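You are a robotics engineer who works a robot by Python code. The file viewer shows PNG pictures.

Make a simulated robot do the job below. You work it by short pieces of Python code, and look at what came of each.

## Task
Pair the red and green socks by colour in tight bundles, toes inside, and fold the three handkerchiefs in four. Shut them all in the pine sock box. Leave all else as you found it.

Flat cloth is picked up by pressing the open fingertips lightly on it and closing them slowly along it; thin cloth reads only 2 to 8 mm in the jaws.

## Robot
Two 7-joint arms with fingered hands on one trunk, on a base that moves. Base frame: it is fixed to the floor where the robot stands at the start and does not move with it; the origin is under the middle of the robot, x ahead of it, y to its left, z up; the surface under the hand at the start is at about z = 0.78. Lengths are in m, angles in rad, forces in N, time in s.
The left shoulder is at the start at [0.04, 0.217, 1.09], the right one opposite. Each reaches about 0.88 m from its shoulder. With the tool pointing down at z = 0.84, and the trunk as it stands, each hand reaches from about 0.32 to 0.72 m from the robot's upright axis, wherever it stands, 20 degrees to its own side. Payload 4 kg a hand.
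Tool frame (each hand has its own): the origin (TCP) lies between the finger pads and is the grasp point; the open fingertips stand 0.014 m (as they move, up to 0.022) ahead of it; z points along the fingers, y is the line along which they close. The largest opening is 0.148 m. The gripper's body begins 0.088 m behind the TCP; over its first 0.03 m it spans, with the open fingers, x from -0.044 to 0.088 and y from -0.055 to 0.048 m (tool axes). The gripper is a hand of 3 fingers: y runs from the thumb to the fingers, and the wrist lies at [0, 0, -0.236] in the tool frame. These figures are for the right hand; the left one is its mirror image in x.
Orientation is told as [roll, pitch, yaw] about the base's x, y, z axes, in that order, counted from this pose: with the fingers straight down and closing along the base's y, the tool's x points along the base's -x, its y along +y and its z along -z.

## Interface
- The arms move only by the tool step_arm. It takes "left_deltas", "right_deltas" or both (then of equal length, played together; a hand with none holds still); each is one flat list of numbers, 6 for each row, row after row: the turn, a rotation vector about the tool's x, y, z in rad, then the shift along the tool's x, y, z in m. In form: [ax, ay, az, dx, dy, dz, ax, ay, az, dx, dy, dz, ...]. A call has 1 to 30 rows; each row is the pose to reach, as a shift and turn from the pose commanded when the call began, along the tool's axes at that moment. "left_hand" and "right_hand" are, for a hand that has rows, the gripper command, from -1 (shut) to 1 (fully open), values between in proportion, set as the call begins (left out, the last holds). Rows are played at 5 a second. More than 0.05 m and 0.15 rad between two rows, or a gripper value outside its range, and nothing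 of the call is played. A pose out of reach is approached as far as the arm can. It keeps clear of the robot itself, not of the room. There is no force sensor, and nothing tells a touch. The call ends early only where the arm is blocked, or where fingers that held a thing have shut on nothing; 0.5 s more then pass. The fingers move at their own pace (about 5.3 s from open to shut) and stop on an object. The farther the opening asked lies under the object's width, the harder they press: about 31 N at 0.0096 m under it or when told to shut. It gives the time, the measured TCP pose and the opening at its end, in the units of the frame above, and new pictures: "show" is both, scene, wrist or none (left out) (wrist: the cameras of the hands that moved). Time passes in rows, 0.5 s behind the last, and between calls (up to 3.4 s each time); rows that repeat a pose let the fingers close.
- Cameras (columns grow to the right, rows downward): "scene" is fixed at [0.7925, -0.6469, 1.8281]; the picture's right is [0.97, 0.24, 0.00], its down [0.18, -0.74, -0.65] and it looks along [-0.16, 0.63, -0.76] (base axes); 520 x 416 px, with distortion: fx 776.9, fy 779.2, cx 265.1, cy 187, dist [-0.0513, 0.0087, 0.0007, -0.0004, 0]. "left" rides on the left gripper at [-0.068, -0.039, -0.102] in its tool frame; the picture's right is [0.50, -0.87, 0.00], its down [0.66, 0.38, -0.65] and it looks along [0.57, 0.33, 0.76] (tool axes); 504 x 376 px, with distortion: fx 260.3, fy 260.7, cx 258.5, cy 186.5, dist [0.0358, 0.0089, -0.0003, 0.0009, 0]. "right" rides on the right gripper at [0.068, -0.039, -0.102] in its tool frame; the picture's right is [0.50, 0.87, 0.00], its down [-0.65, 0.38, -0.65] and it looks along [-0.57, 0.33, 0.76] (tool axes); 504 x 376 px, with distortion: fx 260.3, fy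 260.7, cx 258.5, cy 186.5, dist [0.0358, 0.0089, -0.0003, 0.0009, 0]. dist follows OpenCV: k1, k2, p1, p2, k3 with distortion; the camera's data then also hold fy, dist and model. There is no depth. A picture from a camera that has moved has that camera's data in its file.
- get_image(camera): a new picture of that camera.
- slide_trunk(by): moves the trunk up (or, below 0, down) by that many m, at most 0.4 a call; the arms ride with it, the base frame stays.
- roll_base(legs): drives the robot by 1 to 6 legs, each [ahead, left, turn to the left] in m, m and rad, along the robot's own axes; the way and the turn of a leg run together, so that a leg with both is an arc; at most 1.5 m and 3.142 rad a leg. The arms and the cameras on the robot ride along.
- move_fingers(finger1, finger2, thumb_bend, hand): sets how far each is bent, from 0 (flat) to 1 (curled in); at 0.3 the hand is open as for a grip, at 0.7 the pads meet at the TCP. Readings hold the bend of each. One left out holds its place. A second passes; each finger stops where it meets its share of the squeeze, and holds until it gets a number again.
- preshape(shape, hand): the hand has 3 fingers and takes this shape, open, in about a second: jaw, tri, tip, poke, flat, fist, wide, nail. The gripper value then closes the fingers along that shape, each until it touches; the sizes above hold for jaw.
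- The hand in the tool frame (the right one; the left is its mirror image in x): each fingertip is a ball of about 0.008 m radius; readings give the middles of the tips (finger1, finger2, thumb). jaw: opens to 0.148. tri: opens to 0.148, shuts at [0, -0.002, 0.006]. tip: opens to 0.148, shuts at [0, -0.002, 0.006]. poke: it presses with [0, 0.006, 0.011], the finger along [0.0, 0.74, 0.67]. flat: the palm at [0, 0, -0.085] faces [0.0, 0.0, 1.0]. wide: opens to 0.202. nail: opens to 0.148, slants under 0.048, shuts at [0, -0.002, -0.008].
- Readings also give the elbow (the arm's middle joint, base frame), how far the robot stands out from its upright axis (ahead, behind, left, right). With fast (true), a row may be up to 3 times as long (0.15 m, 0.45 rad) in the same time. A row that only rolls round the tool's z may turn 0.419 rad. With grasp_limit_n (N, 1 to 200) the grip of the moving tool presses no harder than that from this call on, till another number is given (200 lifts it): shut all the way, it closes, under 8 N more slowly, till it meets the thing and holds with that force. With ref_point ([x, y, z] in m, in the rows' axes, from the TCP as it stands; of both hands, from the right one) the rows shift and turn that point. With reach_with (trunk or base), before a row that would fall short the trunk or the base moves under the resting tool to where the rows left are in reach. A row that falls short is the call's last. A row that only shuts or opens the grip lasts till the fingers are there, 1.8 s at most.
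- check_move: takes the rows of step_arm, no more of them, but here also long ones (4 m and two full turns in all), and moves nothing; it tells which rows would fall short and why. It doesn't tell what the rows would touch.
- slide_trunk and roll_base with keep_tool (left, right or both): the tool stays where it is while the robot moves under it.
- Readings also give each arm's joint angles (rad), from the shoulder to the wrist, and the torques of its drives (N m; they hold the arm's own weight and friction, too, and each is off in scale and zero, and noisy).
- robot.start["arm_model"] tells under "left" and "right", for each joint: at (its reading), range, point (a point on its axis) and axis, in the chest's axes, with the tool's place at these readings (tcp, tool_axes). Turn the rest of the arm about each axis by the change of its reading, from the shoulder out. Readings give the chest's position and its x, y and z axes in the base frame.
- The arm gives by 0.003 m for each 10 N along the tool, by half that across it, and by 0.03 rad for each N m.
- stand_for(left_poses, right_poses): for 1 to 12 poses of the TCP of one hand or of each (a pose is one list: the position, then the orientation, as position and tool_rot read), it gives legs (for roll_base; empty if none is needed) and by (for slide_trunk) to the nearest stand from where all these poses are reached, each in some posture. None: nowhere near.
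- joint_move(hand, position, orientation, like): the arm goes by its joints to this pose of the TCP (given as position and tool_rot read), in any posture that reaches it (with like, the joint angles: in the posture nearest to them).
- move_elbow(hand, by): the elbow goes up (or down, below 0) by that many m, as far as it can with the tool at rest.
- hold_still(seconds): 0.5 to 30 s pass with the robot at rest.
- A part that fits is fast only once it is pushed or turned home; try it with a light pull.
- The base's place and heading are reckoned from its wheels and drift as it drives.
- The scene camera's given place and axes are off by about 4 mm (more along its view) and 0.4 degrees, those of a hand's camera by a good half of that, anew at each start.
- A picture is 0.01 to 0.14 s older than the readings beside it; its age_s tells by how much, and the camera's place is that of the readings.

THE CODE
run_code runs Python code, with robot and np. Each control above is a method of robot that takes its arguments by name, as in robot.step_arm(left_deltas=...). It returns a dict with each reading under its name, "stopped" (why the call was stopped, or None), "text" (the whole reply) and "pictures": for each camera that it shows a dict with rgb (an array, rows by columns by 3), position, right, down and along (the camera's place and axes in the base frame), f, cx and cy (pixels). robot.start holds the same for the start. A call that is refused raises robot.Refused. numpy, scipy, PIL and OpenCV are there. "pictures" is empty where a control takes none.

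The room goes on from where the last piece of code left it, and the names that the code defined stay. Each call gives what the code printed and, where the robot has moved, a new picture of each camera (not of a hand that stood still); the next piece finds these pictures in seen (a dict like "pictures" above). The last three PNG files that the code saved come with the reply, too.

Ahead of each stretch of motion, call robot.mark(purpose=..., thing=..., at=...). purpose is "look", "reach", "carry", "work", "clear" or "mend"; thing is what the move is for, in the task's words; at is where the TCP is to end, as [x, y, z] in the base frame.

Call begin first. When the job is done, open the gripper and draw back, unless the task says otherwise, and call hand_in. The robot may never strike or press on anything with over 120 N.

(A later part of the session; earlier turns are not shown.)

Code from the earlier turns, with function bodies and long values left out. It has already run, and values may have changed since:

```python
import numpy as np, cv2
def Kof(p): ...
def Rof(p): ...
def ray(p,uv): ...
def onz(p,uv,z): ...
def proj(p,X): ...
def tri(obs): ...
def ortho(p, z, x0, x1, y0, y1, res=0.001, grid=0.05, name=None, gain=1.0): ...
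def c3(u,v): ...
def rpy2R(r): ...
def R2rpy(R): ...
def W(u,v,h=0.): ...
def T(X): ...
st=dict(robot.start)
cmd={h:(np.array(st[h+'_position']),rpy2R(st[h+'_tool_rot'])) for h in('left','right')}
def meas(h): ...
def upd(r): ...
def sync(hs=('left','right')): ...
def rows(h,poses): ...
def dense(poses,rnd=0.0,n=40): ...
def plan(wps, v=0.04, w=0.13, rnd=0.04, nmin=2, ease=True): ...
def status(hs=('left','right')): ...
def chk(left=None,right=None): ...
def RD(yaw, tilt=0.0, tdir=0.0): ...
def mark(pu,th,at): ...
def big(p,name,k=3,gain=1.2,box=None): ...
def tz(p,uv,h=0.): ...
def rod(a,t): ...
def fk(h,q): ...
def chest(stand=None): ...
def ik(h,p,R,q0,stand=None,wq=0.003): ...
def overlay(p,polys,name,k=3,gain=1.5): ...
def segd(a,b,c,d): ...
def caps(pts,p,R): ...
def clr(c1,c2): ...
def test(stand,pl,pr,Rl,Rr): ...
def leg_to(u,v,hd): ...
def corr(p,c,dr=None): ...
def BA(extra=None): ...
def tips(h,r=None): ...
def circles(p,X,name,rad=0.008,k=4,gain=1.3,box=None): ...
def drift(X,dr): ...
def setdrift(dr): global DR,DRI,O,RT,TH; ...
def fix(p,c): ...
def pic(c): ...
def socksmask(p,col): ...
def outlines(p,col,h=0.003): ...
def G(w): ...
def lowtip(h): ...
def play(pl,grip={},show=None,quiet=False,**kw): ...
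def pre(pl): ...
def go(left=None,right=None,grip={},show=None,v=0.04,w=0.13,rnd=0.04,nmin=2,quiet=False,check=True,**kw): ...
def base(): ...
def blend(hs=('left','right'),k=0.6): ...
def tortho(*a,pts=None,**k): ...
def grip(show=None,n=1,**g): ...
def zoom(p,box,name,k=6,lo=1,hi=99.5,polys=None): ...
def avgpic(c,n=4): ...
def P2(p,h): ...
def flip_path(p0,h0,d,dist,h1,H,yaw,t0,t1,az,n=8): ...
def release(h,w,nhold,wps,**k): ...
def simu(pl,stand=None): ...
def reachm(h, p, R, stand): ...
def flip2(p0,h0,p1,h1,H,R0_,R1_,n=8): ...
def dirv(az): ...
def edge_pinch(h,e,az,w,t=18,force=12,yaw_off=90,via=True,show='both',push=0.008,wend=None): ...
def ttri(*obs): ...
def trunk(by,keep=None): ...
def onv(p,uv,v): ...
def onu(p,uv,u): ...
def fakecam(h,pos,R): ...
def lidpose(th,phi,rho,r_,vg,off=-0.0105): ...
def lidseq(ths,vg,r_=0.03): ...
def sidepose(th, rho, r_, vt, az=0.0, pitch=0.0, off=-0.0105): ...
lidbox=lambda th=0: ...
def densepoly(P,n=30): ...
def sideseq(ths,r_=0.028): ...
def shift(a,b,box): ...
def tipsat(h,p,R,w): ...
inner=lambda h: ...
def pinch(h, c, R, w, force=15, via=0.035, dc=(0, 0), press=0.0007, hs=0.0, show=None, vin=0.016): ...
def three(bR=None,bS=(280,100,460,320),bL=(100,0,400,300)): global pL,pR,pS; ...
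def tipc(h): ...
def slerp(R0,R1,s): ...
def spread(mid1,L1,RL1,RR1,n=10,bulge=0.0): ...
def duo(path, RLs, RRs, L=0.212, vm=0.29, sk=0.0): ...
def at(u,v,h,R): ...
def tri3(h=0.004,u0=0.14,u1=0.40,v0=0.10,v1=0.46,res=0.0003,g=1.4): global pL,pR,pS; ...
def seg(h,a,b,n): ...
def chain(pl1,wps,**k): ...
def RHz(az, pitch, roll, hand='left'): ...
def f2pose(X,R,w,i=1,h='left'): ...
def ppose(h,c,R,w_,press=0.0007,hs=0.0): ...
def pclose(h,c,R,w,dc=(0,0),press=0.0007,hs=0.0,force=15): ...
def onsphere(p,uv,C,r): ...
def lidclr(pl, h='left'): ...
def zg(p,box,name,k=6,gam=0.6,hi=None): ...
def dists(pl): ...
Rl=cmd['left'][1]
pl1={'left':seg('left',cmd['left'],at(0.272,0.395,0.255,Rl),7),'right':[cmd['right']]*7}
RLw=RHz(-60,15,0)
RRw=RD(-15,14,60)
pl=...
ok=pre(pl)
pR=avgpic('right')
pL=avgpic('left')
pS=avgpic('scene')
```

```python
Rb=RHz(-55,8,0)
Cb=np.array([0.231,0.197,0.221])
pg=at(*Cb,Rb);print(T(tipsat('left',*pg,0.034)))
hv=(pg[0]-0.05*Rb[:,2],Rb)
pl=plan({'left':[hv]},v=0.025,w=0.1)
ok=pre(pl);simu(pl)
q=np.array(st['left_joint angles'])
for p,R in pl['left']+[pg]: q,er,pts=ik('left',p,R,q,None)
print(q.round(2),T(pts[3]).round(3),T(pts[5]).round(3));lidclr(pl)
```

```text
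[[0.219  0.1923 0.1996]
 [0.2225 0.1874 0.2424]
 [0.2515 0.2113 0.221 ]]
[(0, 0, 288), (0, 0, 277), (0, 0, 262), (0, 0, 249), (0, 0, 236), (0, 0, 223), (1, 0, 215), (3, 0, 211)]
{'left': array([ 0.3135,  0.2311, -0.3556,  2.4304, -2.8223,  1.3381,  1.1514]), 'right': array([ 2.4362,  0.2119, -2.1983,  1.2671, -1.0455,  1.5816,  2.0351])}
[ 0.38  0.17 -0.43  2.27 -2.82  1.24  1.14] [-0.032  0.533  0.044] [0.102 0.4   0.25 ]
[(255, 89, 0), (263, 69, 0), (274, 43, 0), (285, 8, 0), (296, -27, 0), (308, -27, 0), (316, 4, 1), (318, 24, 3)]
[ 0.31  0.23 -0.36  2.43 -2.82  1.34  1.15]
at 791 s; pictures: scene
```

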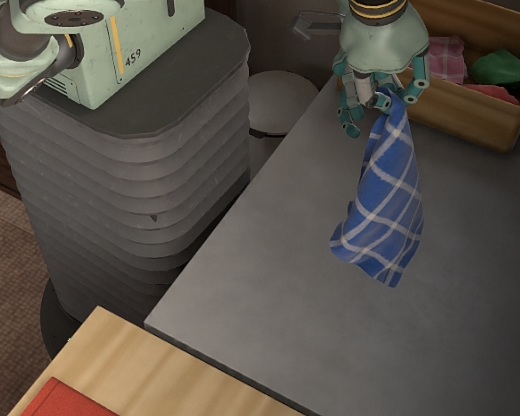

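```python
P0=np.array([0.27,0.205]);P1=np.array([0.275,0.235]);an=np.radians(-25);M=np.array([[np.cos(an),-np.sin(an)],[np.sin(an),np.cos(an)]])
def mv(X): return np.array([*(P1+M@(np.array(X[:2])-P0)),X[2]])
Cb=mv([0.231,0.197,0.221]);Bp=mv([0.2263,0.2119,0.2062]);print(Cb,Bp)
RRw2=RD(-40,14,35)
for az,pit in((-80,10),(-80,15),(-75,12)):
    Rb=RHz(az,pit,0);pg=at(*Cb,Rb);hv=(pg[0]-0.05*Rb[:,2],Rb)
    pl=plan({'left':[hv],'right':[at(*P1,0.42,RRw2)]},v=0.02,w=0.07)
    print(pre(pl),len(pl['left']));simu(pl)
    q=np.array(st['left_joint angles'])
    for p,R in pl['left']+[pg]: q,er,pts=ik('left',p,R,q,None)
    print(q.round(2),T(pts[3]).round(3),T(pts[5]).round(3));lidclr(pl)
```

```text
[0.2363 0.2442 0.221 ] [0.2383 0.2597 0.2062]
True 9
[(0, 0, 289), (0, 0, 279), (0, 0, 267), (0, 0, 254), (1, 0, 242), (0, 0, 230), (0, 0, 219), (0, 0, 210), (0, 0, 206)]
{'left': array([ 0.9861,  0.9419, -1.1276,  2.0423, -1.1836,  0.481 ,  0.6124]), 'right': array([ 2.4919,  0.1036, -2.2585,  1.2791, -1.0007,  1.4822,  2.5495])}
[ 1.07  0.82 -1.25  2.   -1.32  0.38  0.79] [0.066 0.726 0.25 ] [0.195 0.479 0.263]
[(250, 93, 0), (246, 95, 0), (239, 97, 0), (230, 101, 0), (220, 103, 1), (207, 93, 0), (193, 78, 0), (183, 69, 0), (179, 66, 0)]
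[ 0.99  0.94 -1.13  2.04 -1.18  0.48  0.61]
True 9
[(0, 0, 288), (0, 0, 277), (0, 0, 263), (0, 0, 249), (0, 0, 236), (0, 0, 222), (0, 0, 209), (0, 0, 199), (0, 0, 194)]
{'left': array([ 1.1351,  0.9562, -1.2477,  2.062 , -1.2958,  0.4951,  0.785 ]), 'right': array([ 2.4919,  0.1036, -2.2585,  1.2791, -1.0007,  1.4822,  2.5495])}
[ 1.18  0.83 -1.34  2.02 -1.47  0.41  0.98] [0.076 0.727 0.276] [0.196 0.474 0.283]
[(250, 94, 0), (247, 98, 0), (240, 104, 0), (232, 110, 0), (222, 115, 0), (211, 112, 0), (197, 103, 0), (188, 98, 0), (184, 96, 0)]
[ 1.14  0.96 -1.25  2.06 -1.3   0.5   0.78]
True 9
[(0, 0, 288), (0, 0, 278), (0, 0, 265), (0, 0, 252), (0, 0, 240), (0, 0, 227), (0, 0, 215), (0, 0, 206), (0, 0, 202)]
{'left': array([ 1.6362,  0.9644, -1.9851,  2.145 , -1.9324, -0.1324,  1.8226]), 'right': array([ 2.4919,  0.1036, -2.2585,  1.2791, -1.0007,  1.4822,  2.5495])}
[ 1.37  0.86 -1.65  2.08 -2.11  0.09  1.83] [0.082 0.732 0.315] [0.175 0.473 0.271]
[(251, 93, 0), (249, 95, 0), (244, 96, 0), (239, 99, 0), (232, 105, 0), (225, 111, 0), (216, 120, 0), (208, 127, 0), (205, 130, 0)]
[ 1.64  0.96 -1.99  2.15 -1.93 -0.13  1.82]
at 791 s; pictures: scene
```

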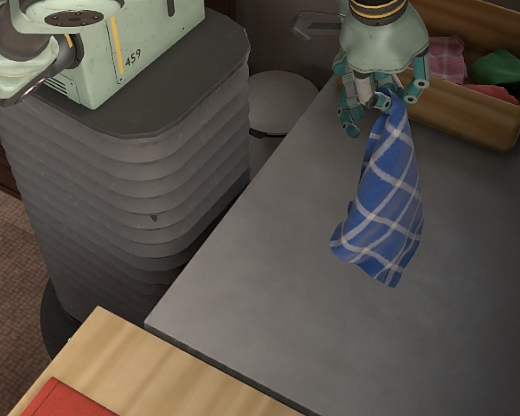

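```python
Rb=RHz(-81,13,0);pg=at(*Cb,Rb);hv=(pg[0]-0.05*Rb[:,2],Rb)
pl=plan({'left':[at(0.21,0.335,0.222,RHz(-72,19,0)),hv],'right':[at(*((P0+P1)/2),0.42,RD(-27.5,14,47.5)),at(*P1,0.42,RRw2)]},v=0.015,w=0.055,rnd=0.03)
ok=pre(pl);print(ok,len(pl['left']));simu(pl);lidclr(pl)
if ok:
    mark('reach','blue handkerchief',W(*Cb));play(pl,grip={'left':G(0.034)})
    pR=avgpic('right');pL=avgpic('left');pS=avgpic('scene')
    zg(pL,(170,30,370,250),'a.png',5,0.8,220);zoom(pS,(300,120,440,290),'b.png',k=7)
```

```text
True 10
[(0, 0, 288), (0, 0, 278), (0, 0, 265), (0, 0, 251), (0, 0, 238), (0, 0, 228), (0, 0, 218), (0, 0, 209), (0, 0, 202), (0, 0, 199)]
{'left': array([ 1.041 ,  0.9381, -1.1464,  2.0357, -1.2526,  0.5429,  0.6792]), 'right': array([ 2.4919,  0.1036, -2.2584,  1.2791, -1.0007,  1.4822,  2.5495])}
[(250, 96, 0), (245, 103, 0), (238, 112, 0), (229, 120, 0), (219, 120, 0), (209, 112, 0), (199, 101, 0), (188, 89, 0), (180, 80, 0), (177, 76, 0)]
[ 1.04  0.94 -1.15  2.04 -1.25  0.54  0.68]
left T [0.2282 0.298  0.2344] err mm [ 0.4 -0.3  0.8] rot err 0.004 w 0.034 q [1.136, 0.965, -1.293, 2.053, -1.136, 0.445, 0.627] elb [0.0431 0.7623 0.282 ]
right T [0.2737 0.2336 0.4264] err mm [-0.3 -0.6  0.6] rot err 0.003 w 0.0 q [2.503, 0.117, -2.253, 1.325, -1.004, 1.454, 2.583] elb [0.0019 0.0269 0.654 ]
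at 794 s; pictures: scene, right, left, a.png, b.png
```

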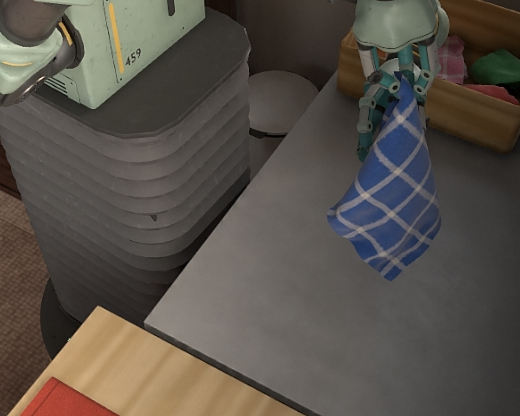

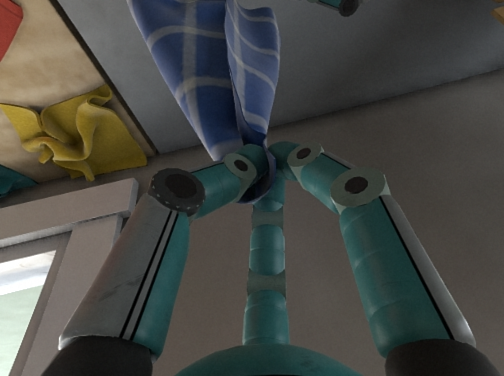

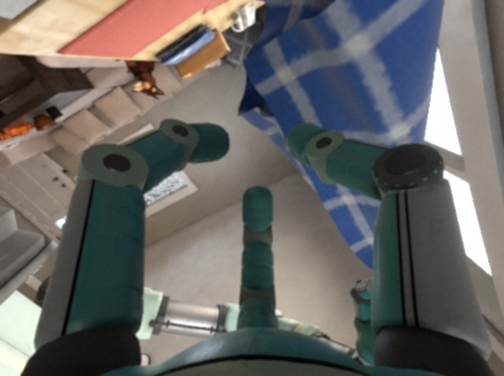

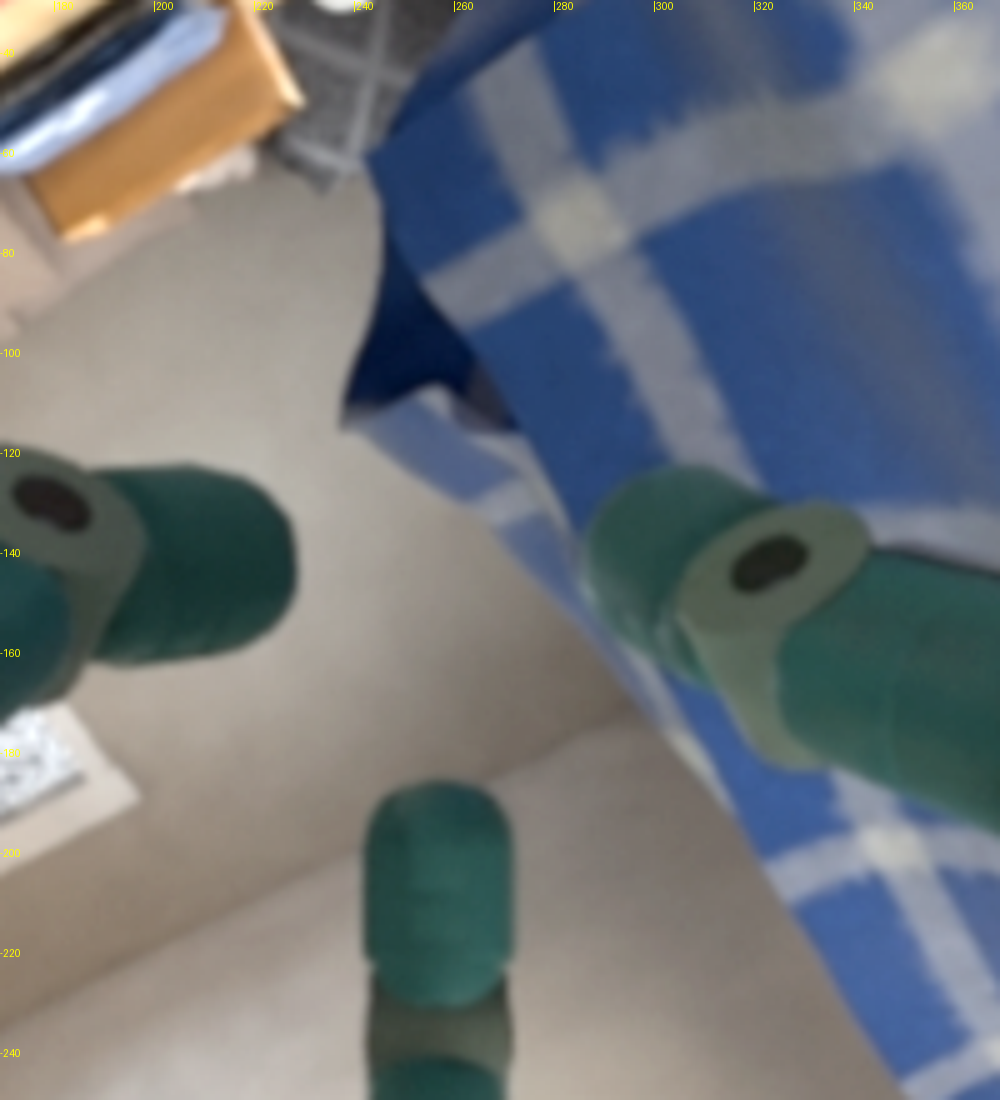

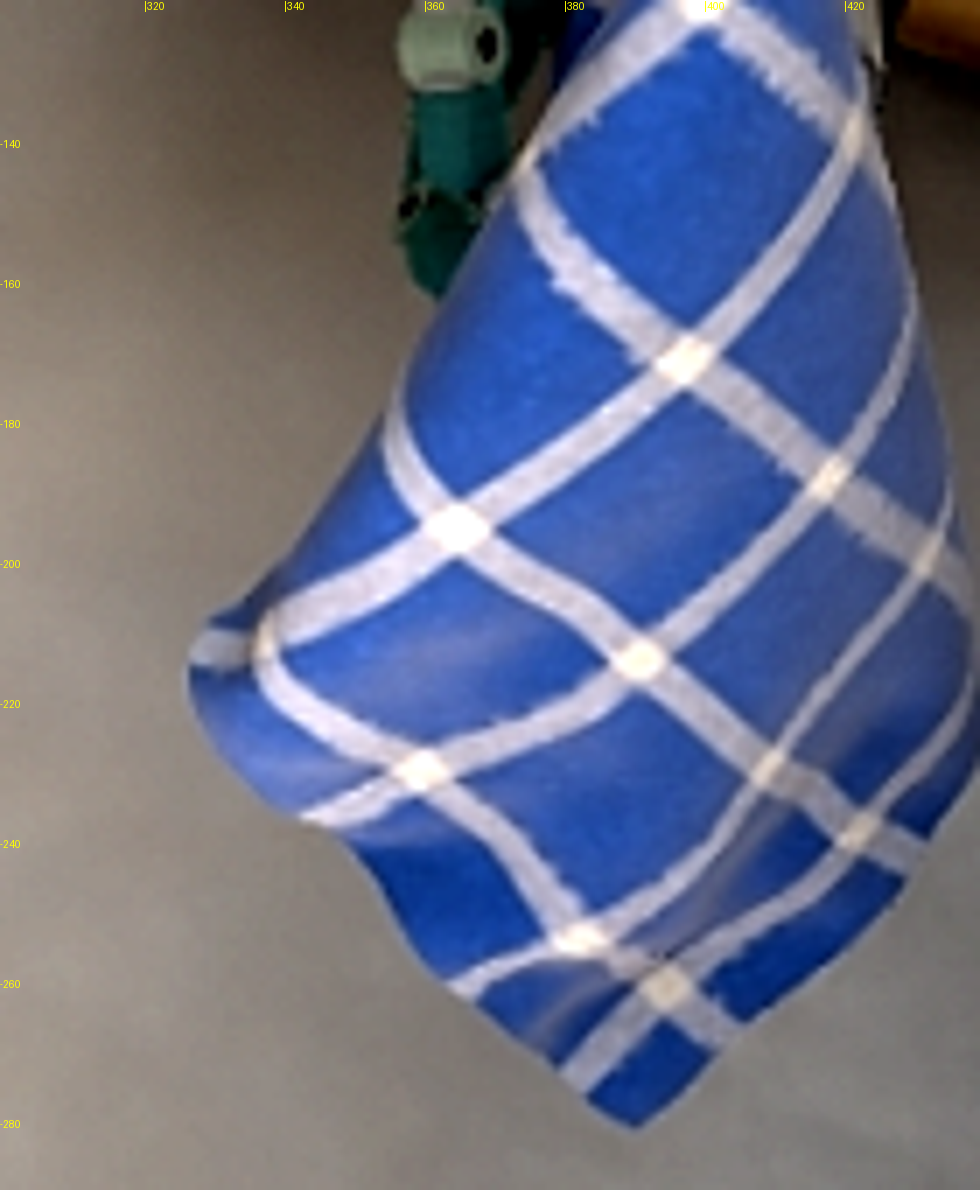

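```python
print('vertex',end=' ');ttri((pL,(237.5,115)),(pS,(326,213)))
for n,a,b in [('x3',(368,240),(237,62)),('x2',(349,199),(238,32)),('x1',(285,74),(237,3)),('x2b',(321,134),(238,32)),('x3b',(349,199),(237,62)),('x12',(356,45),(274,21))]:
    print(n,end=' ');ttri((pL,a),(pR,b))
for nm,X in (('x1',(0.2558,0.2173,0.2037)),('x2',(0.2618,0.2122,0.2582)),('x3',(0.265,0.2054,0.31)),('x12',(0.2645,0.2601,0.2049)),('D',(0.243,0.195,0.183)),('D2',(0.2466,0.19,0.185)),('Bq',(0.2263,0.2119,0.2062)),('vert',(0.2446,0.1227,0.2187))):
    Y=mv(X);print(nm,Y.round(4),proj(pL,W(*Y)[None]).round(0),proj(pS,W(*Y)[None]).round(0))
print(T(pL['position']))
zoom(pR,(190,0,300,140),'c.png',k=8)
```

```text
vertex [0.217  0.1663 0.2215] [array([-0.6,  0.9]), array([0.5, 0.5])]
x3 [0.2625 0.2396 0.3464] [array([-11.2,  -2.3]), array([ 8.6, 11.5])]
x2 [0.2625 0.2445 0.3015] [array([-10.6,  -0.3]), array([ 5.5, 10.1])]
x1 [0.2659 0.2504 0.2048] [array([ 1.4, -0.3]), array([-0.3, -1. ])]
x2b [0.2723 0.2435 0.2509] [array([ 2.8, -0.2]), array([-1. , -2.2])]
x3b [0.2705 0.2362 0.3115] [array([0.4, 0. ]), array([-0.2, -0.4])]
x12 [0.2922 0.2862 0.2057] [array([-5.5,  0.7]), array([1.1, 2.2])]
x1 [0.2673 0.2521 0.2037] [[288.  71.]] [[385. 194.]]
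x2 [0.2706 0.245  0.2582] [[326. 145.]] [[389. 173.]]
x3 [0.2706 0.2375 0.31  ] [[349. 198.]] [[392. 150.]]
x12 [0.2933 0.2873 0.2049] [[353.  42.]] [[411. 184.]]
D [0.2463 0.2373 0.183 ] [[239.  56.]] [[365. 205.]]
D2 [0.2475 0.2313 0.185 ] [[243.  58.]] [[364. 207.]]
Bq [0.2383 0.2597 0.2062] [[247. 102.]] [[368. 182.]]
vert [0.2172 0.1711 0.2187] [[235. 114.]] [[328. 212.]]
[0.2504 0.4176 0.1908]
at 794 s; pictures: c.png
```

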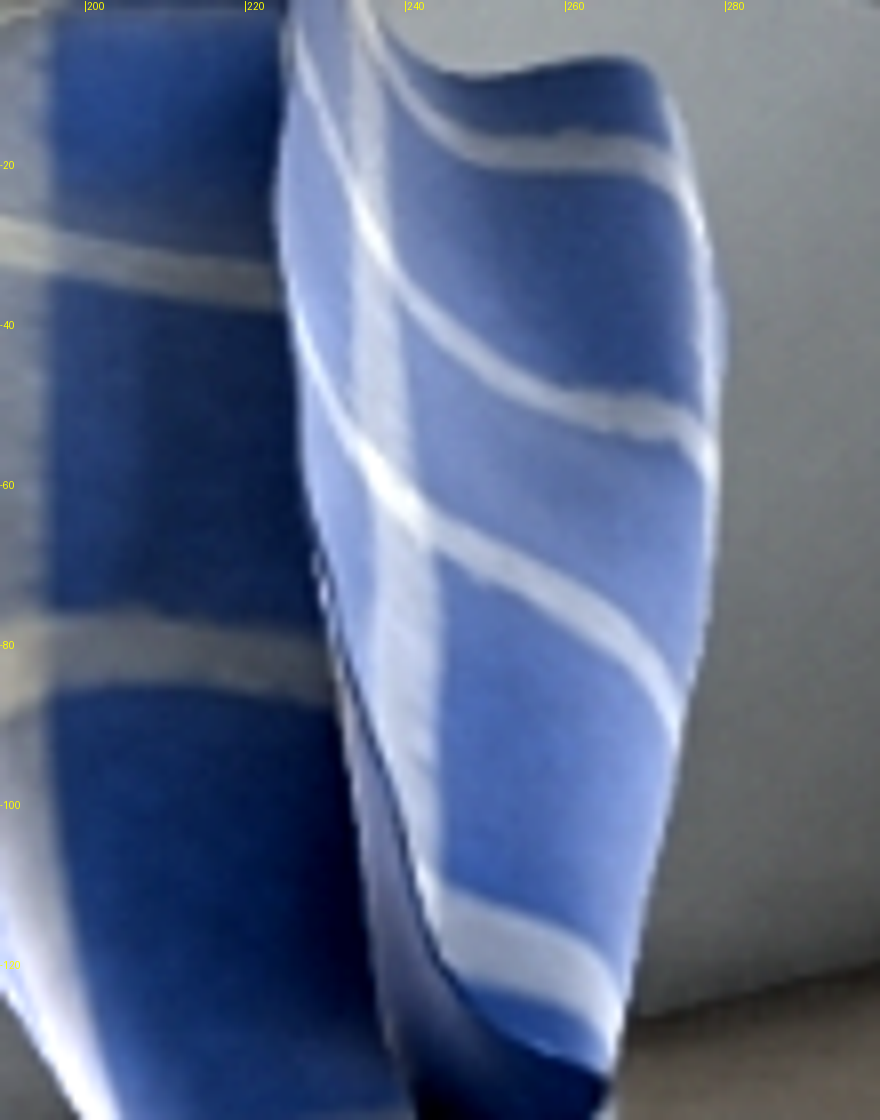

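```python
Rb=RHz(-88,10,0)
P2=np.array([0.26,0.20])
ys=np.linspace(-40,227,7)[1:]
wr_=[at(*(P1+(P2-P1)*min(1,(i+1)/2)),0.42,RD(y,14-6*min(1,(i+1)/3),y+75)) for i,y in enumerate(ys)]
plr=plan({'right':wr_},v=0.02,w=0.14,rnd=0.0)['right']
n=len(plr)
pll=plan({'left':[at(0.235,0.335,0.235,RHz(-84,13,0)),at(0.262,0.345,0.222,Rb)]},v=0.015,w=0.05,rnd=0.02)['left']
pl={'left':pll+[pll[-1]]*(n-len(pll)),'right':plr}
print(n,len(pll));simu(pl)
```

```text
36 7
[(0, 0, 202), (0, 0, 210), (0, 0, 220), (0, 0, 231), (0, 0, 243), (0, 0, 252), (0, 0, 257), (0, 0, 259), (0, 0, 261), (0, 0, 262), (0, 0, 263), (0, 0, 264), (0, 0, 264), (0, 0, 263), (0, 0, 262), (0, 0, 260), (0, 0, 259), (0, 0, 258), (0, 0, 257), (0, 0, 255), (0, 0, 254), (0, 0, 253), (0, 0, 252), (0, 0, 251), (0, 0, 250), (0, 0, 249), (0, 0, 248), (0, 0, 248), (0, 0, 247), (0, 0, 247), (0, 0, 247), (0, 0, 247), (0, 0, 247), (0, 0, 248), (0, 0, 248), (0, 0, 248)]
{'left': array([ 0.9906,  0.9336, -1.0644,  1.7292, -0.8907,  0.9239,  0.0359]), 'right': array([ 2.3671,  0.0767, -2.0523,  1.1445, -1.5112,  2.0221, -2.2707])}
at 794 s; pictures: none, as the robot has not moved
```

```python
mark('reach','blue handkerchief',W(0.262,0.225,0.2));play(pl)
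pR=avgpic('right');pL=avgpic('left');pS=avgpic('scene')
zg(pL,(150,0,390,250),'a.png',4,0.8,220);zoom(pS,(300,90,460,310),'b.png',k=6);zoom(pR,(110,0,320,170),'c.png',k=5)
```

```text
left T [0.2622 0.3511 0.2234] err mm [0.4 0.1 0.4] rot err 0.006 w 0.034 q [0.972, 0.941, -1.056, 1.751, -0.892, 0.902, 0.038] elb [0.0325 0.7593 0.251 ]
right T [0.2586 0.201  0.4267] err mm [-0.9  0.5  0.8] rot err 0.004 w 0.0 q [2.361, 0.099, -2.014, 1.194, -1.541, 2.021, -2.229] elb [0.0361 0.0346 0.624 ]
at 806 s; pictures: scene, right, left, a.png, b.png, c.png
```

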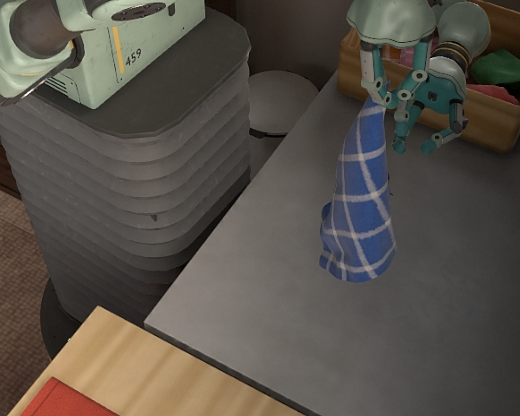

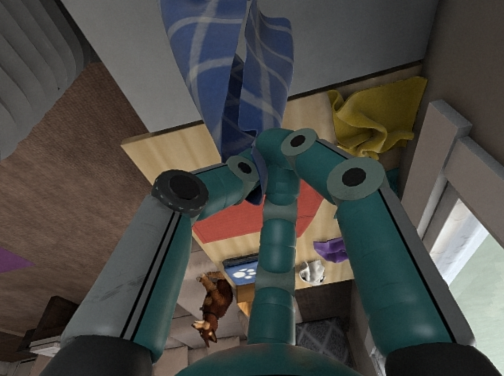

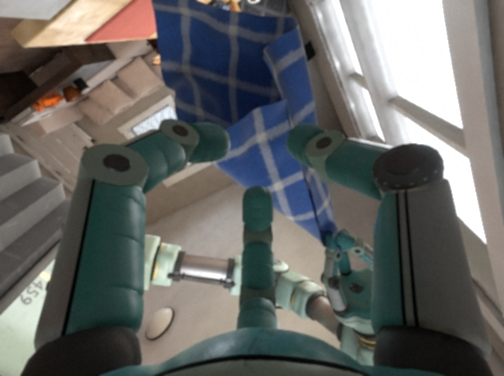

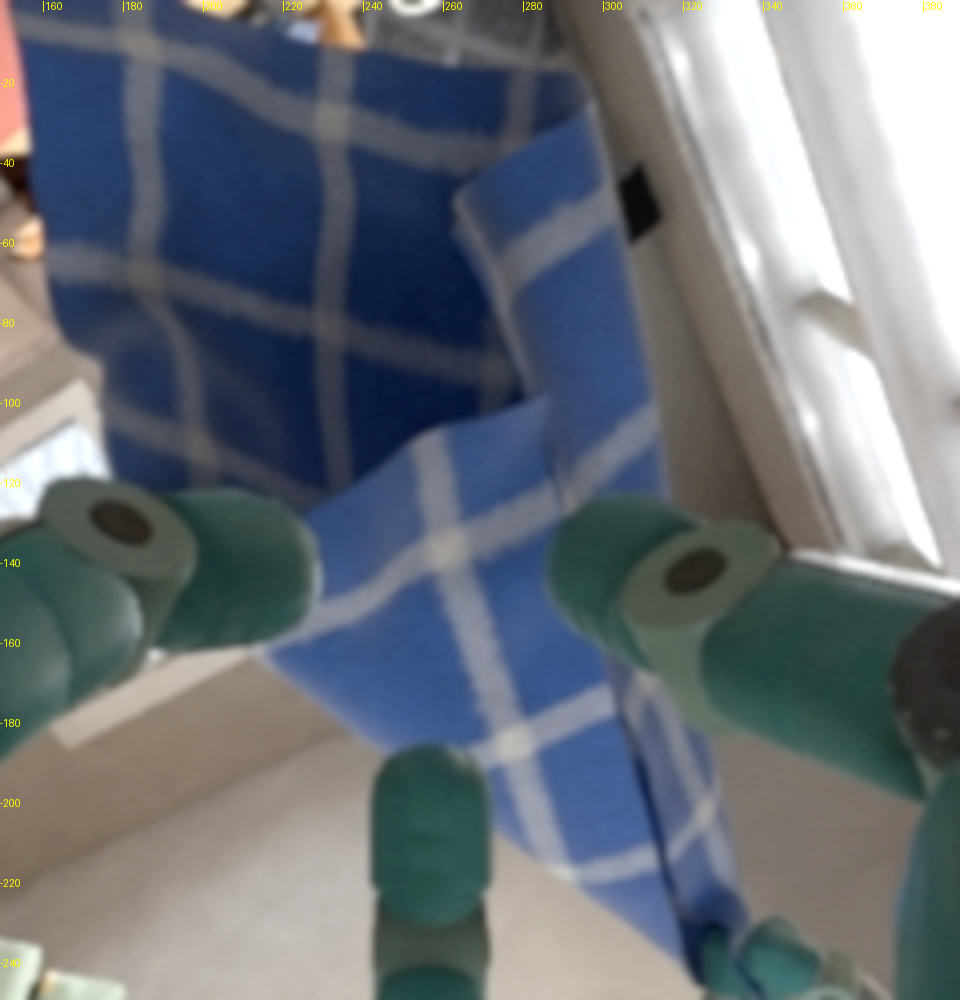

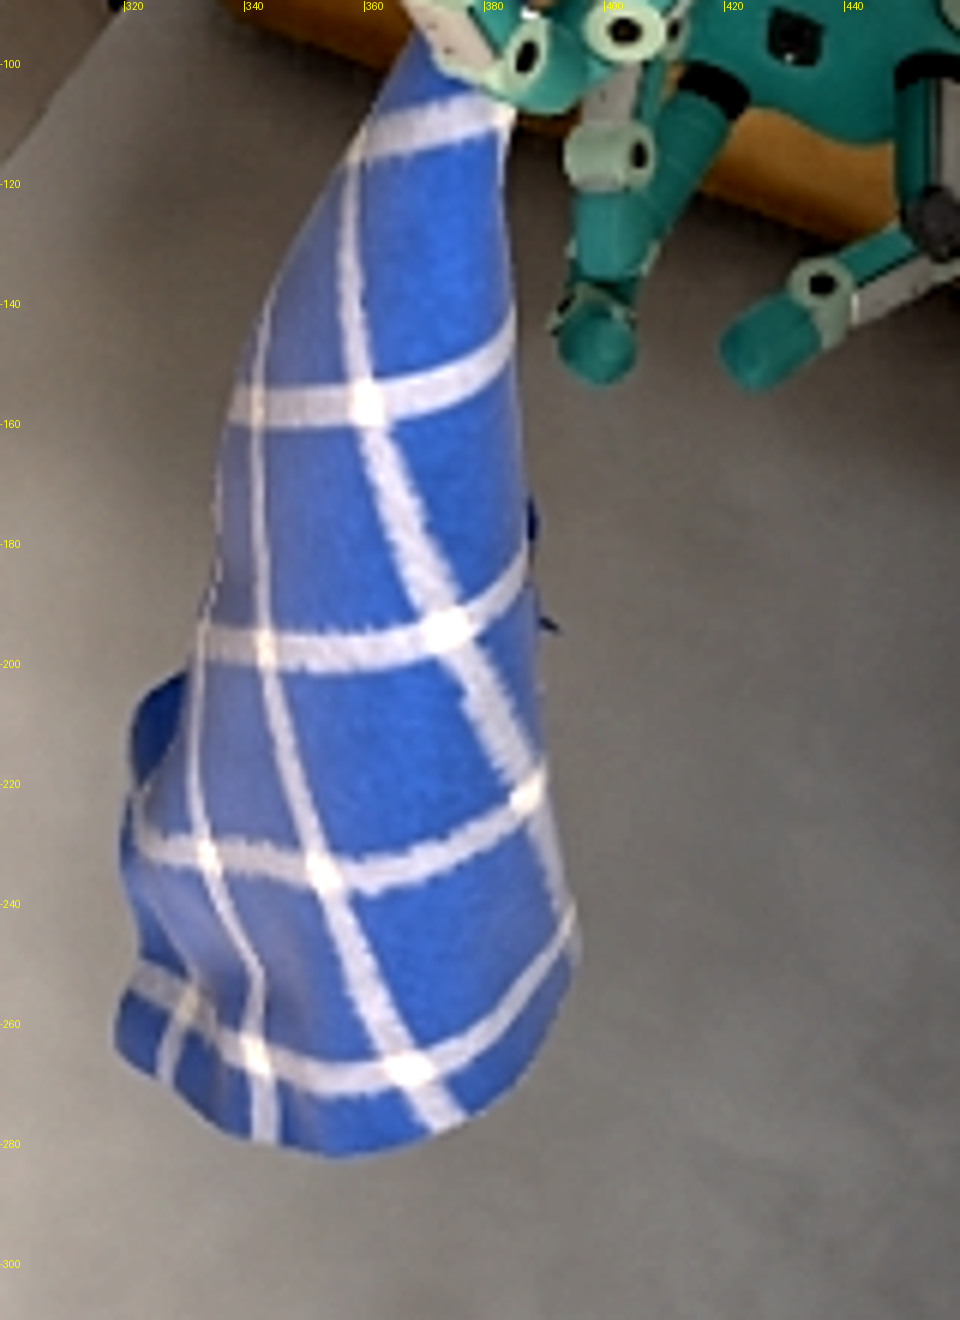

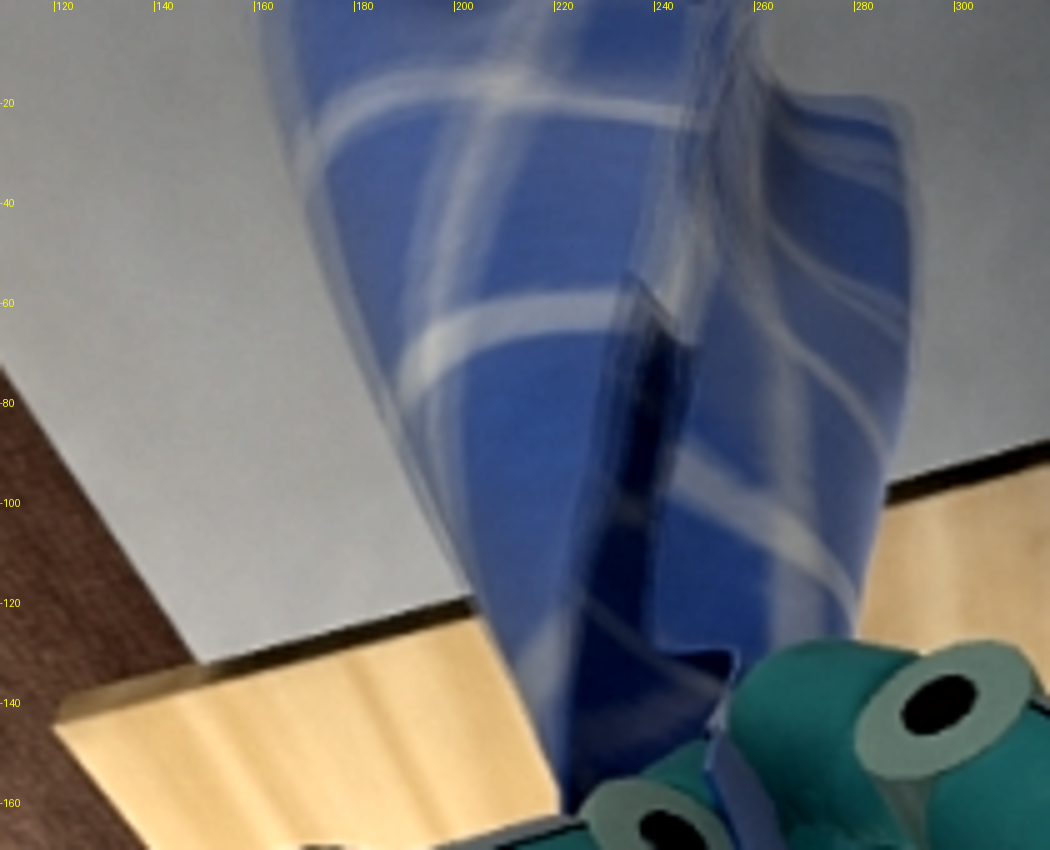

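```python
print(st['right_fingertips'],st['right_bend'],st['right_gripper_width'])
pR=pic('right');pL=pic('left');pS=pic('scene')
pR2=pic('right');pL2=pic('left')
print(np.abs(pL2['rgb'].astype(float)-pL['rgb']).mean(),np.abs(pR2['rgb'].astype(float)-pR['rgb']).mean())
zg(pL,(150,0,390,270),'a.png',4,0.8,220);zoom(pS,(340,50,440,230),'b.png',k=7);zoom(pR,(150,0,370,250),'c.png',k=5)
```

```text
[[0.0118, -0.0016, 0.0076], [0.0073, 0.0074, 0.0022], [0.0, -0.0033, 0.0064]] [0.68, 0.75, 0.7] 0.0
2.1948120708094114 4.7067608071597435
at 806 s; pictures: a.png, b.png, c.png
```

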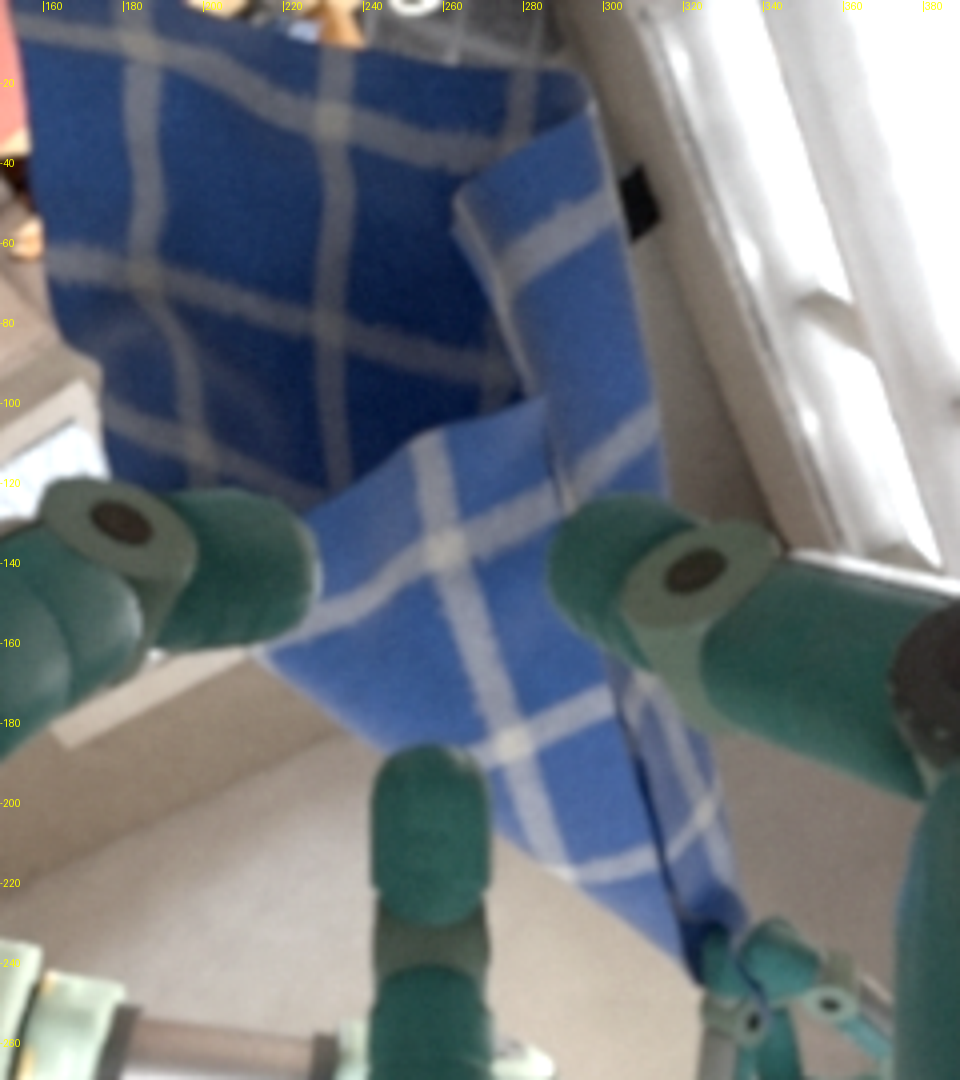

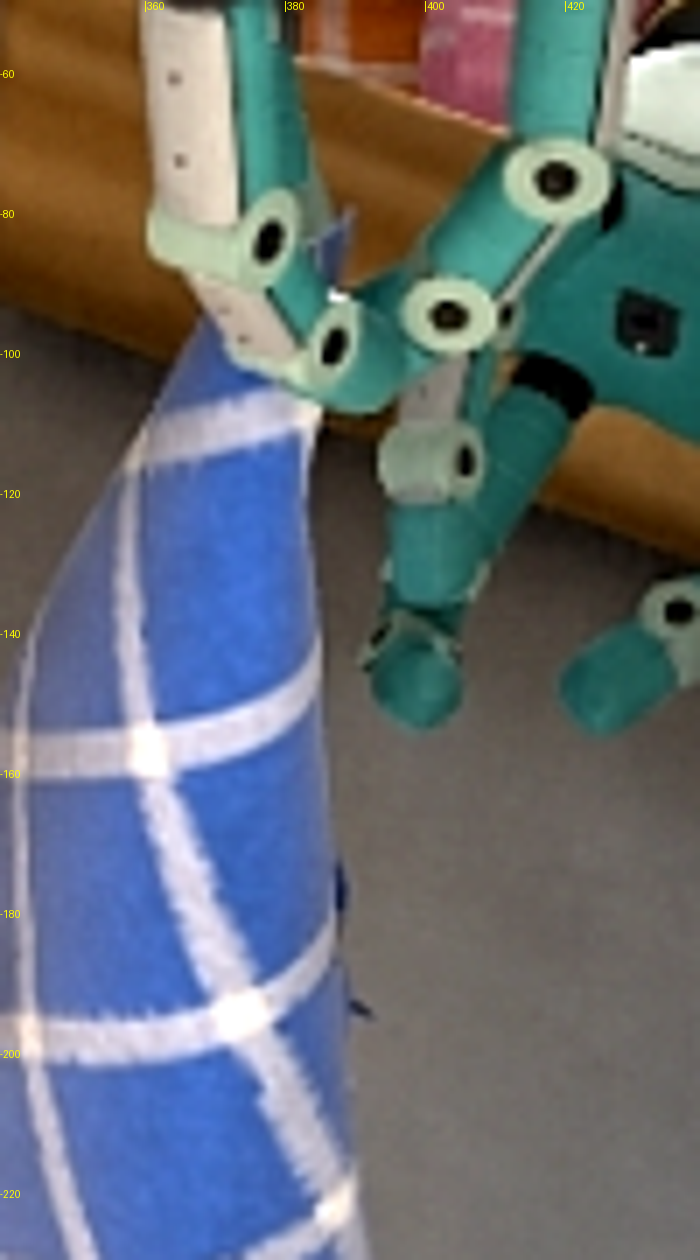

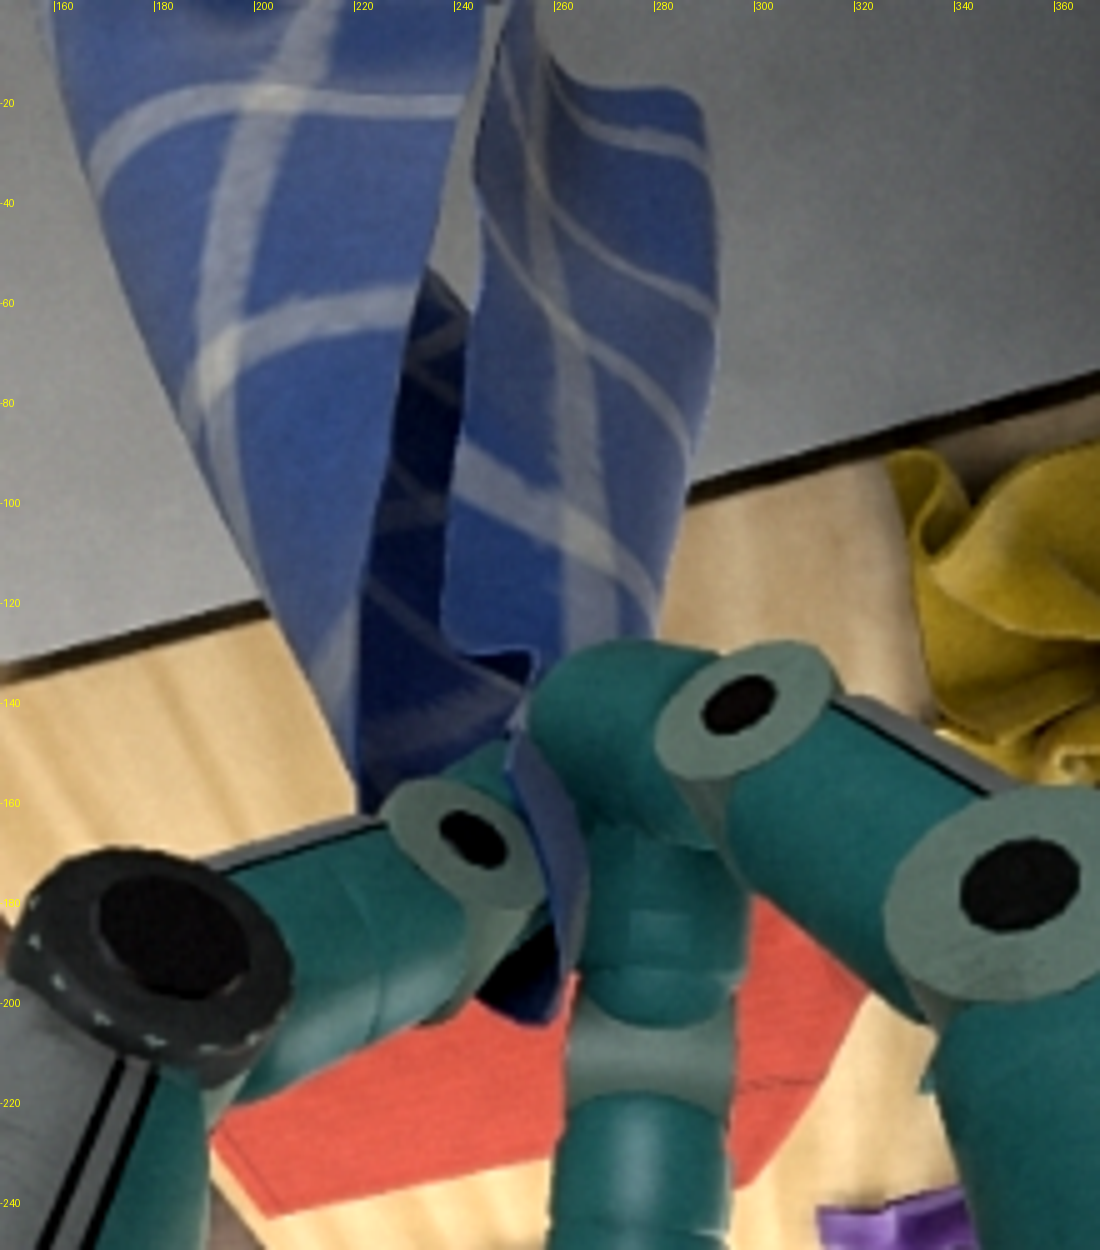

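```python
upd(robot.hold_still(seconds=1.0))
print(st['right_fingertips'],st['right_bend'],st['right_gripper_width'])
pR=avgpic('right');pL=avgpic('left');pS=avgpic('scene')
zg(pL,(150,0,390,270),'a.png',4,0.8,220);zoom(pS,(310,70,440,290),'b.png',k=6);zoom(pR,(150,0,370,250),'c.png',k=5)
```

```text
[[0.0118, -0.0016, 0.0076], [0.0073, 0.0074, 0.0022], [0.0, -0.0033, 0.0064]] [0.68, 0.75, 0.7] 0.0
at 807 s; pictures: scene, a.png, b.png, c.png
```

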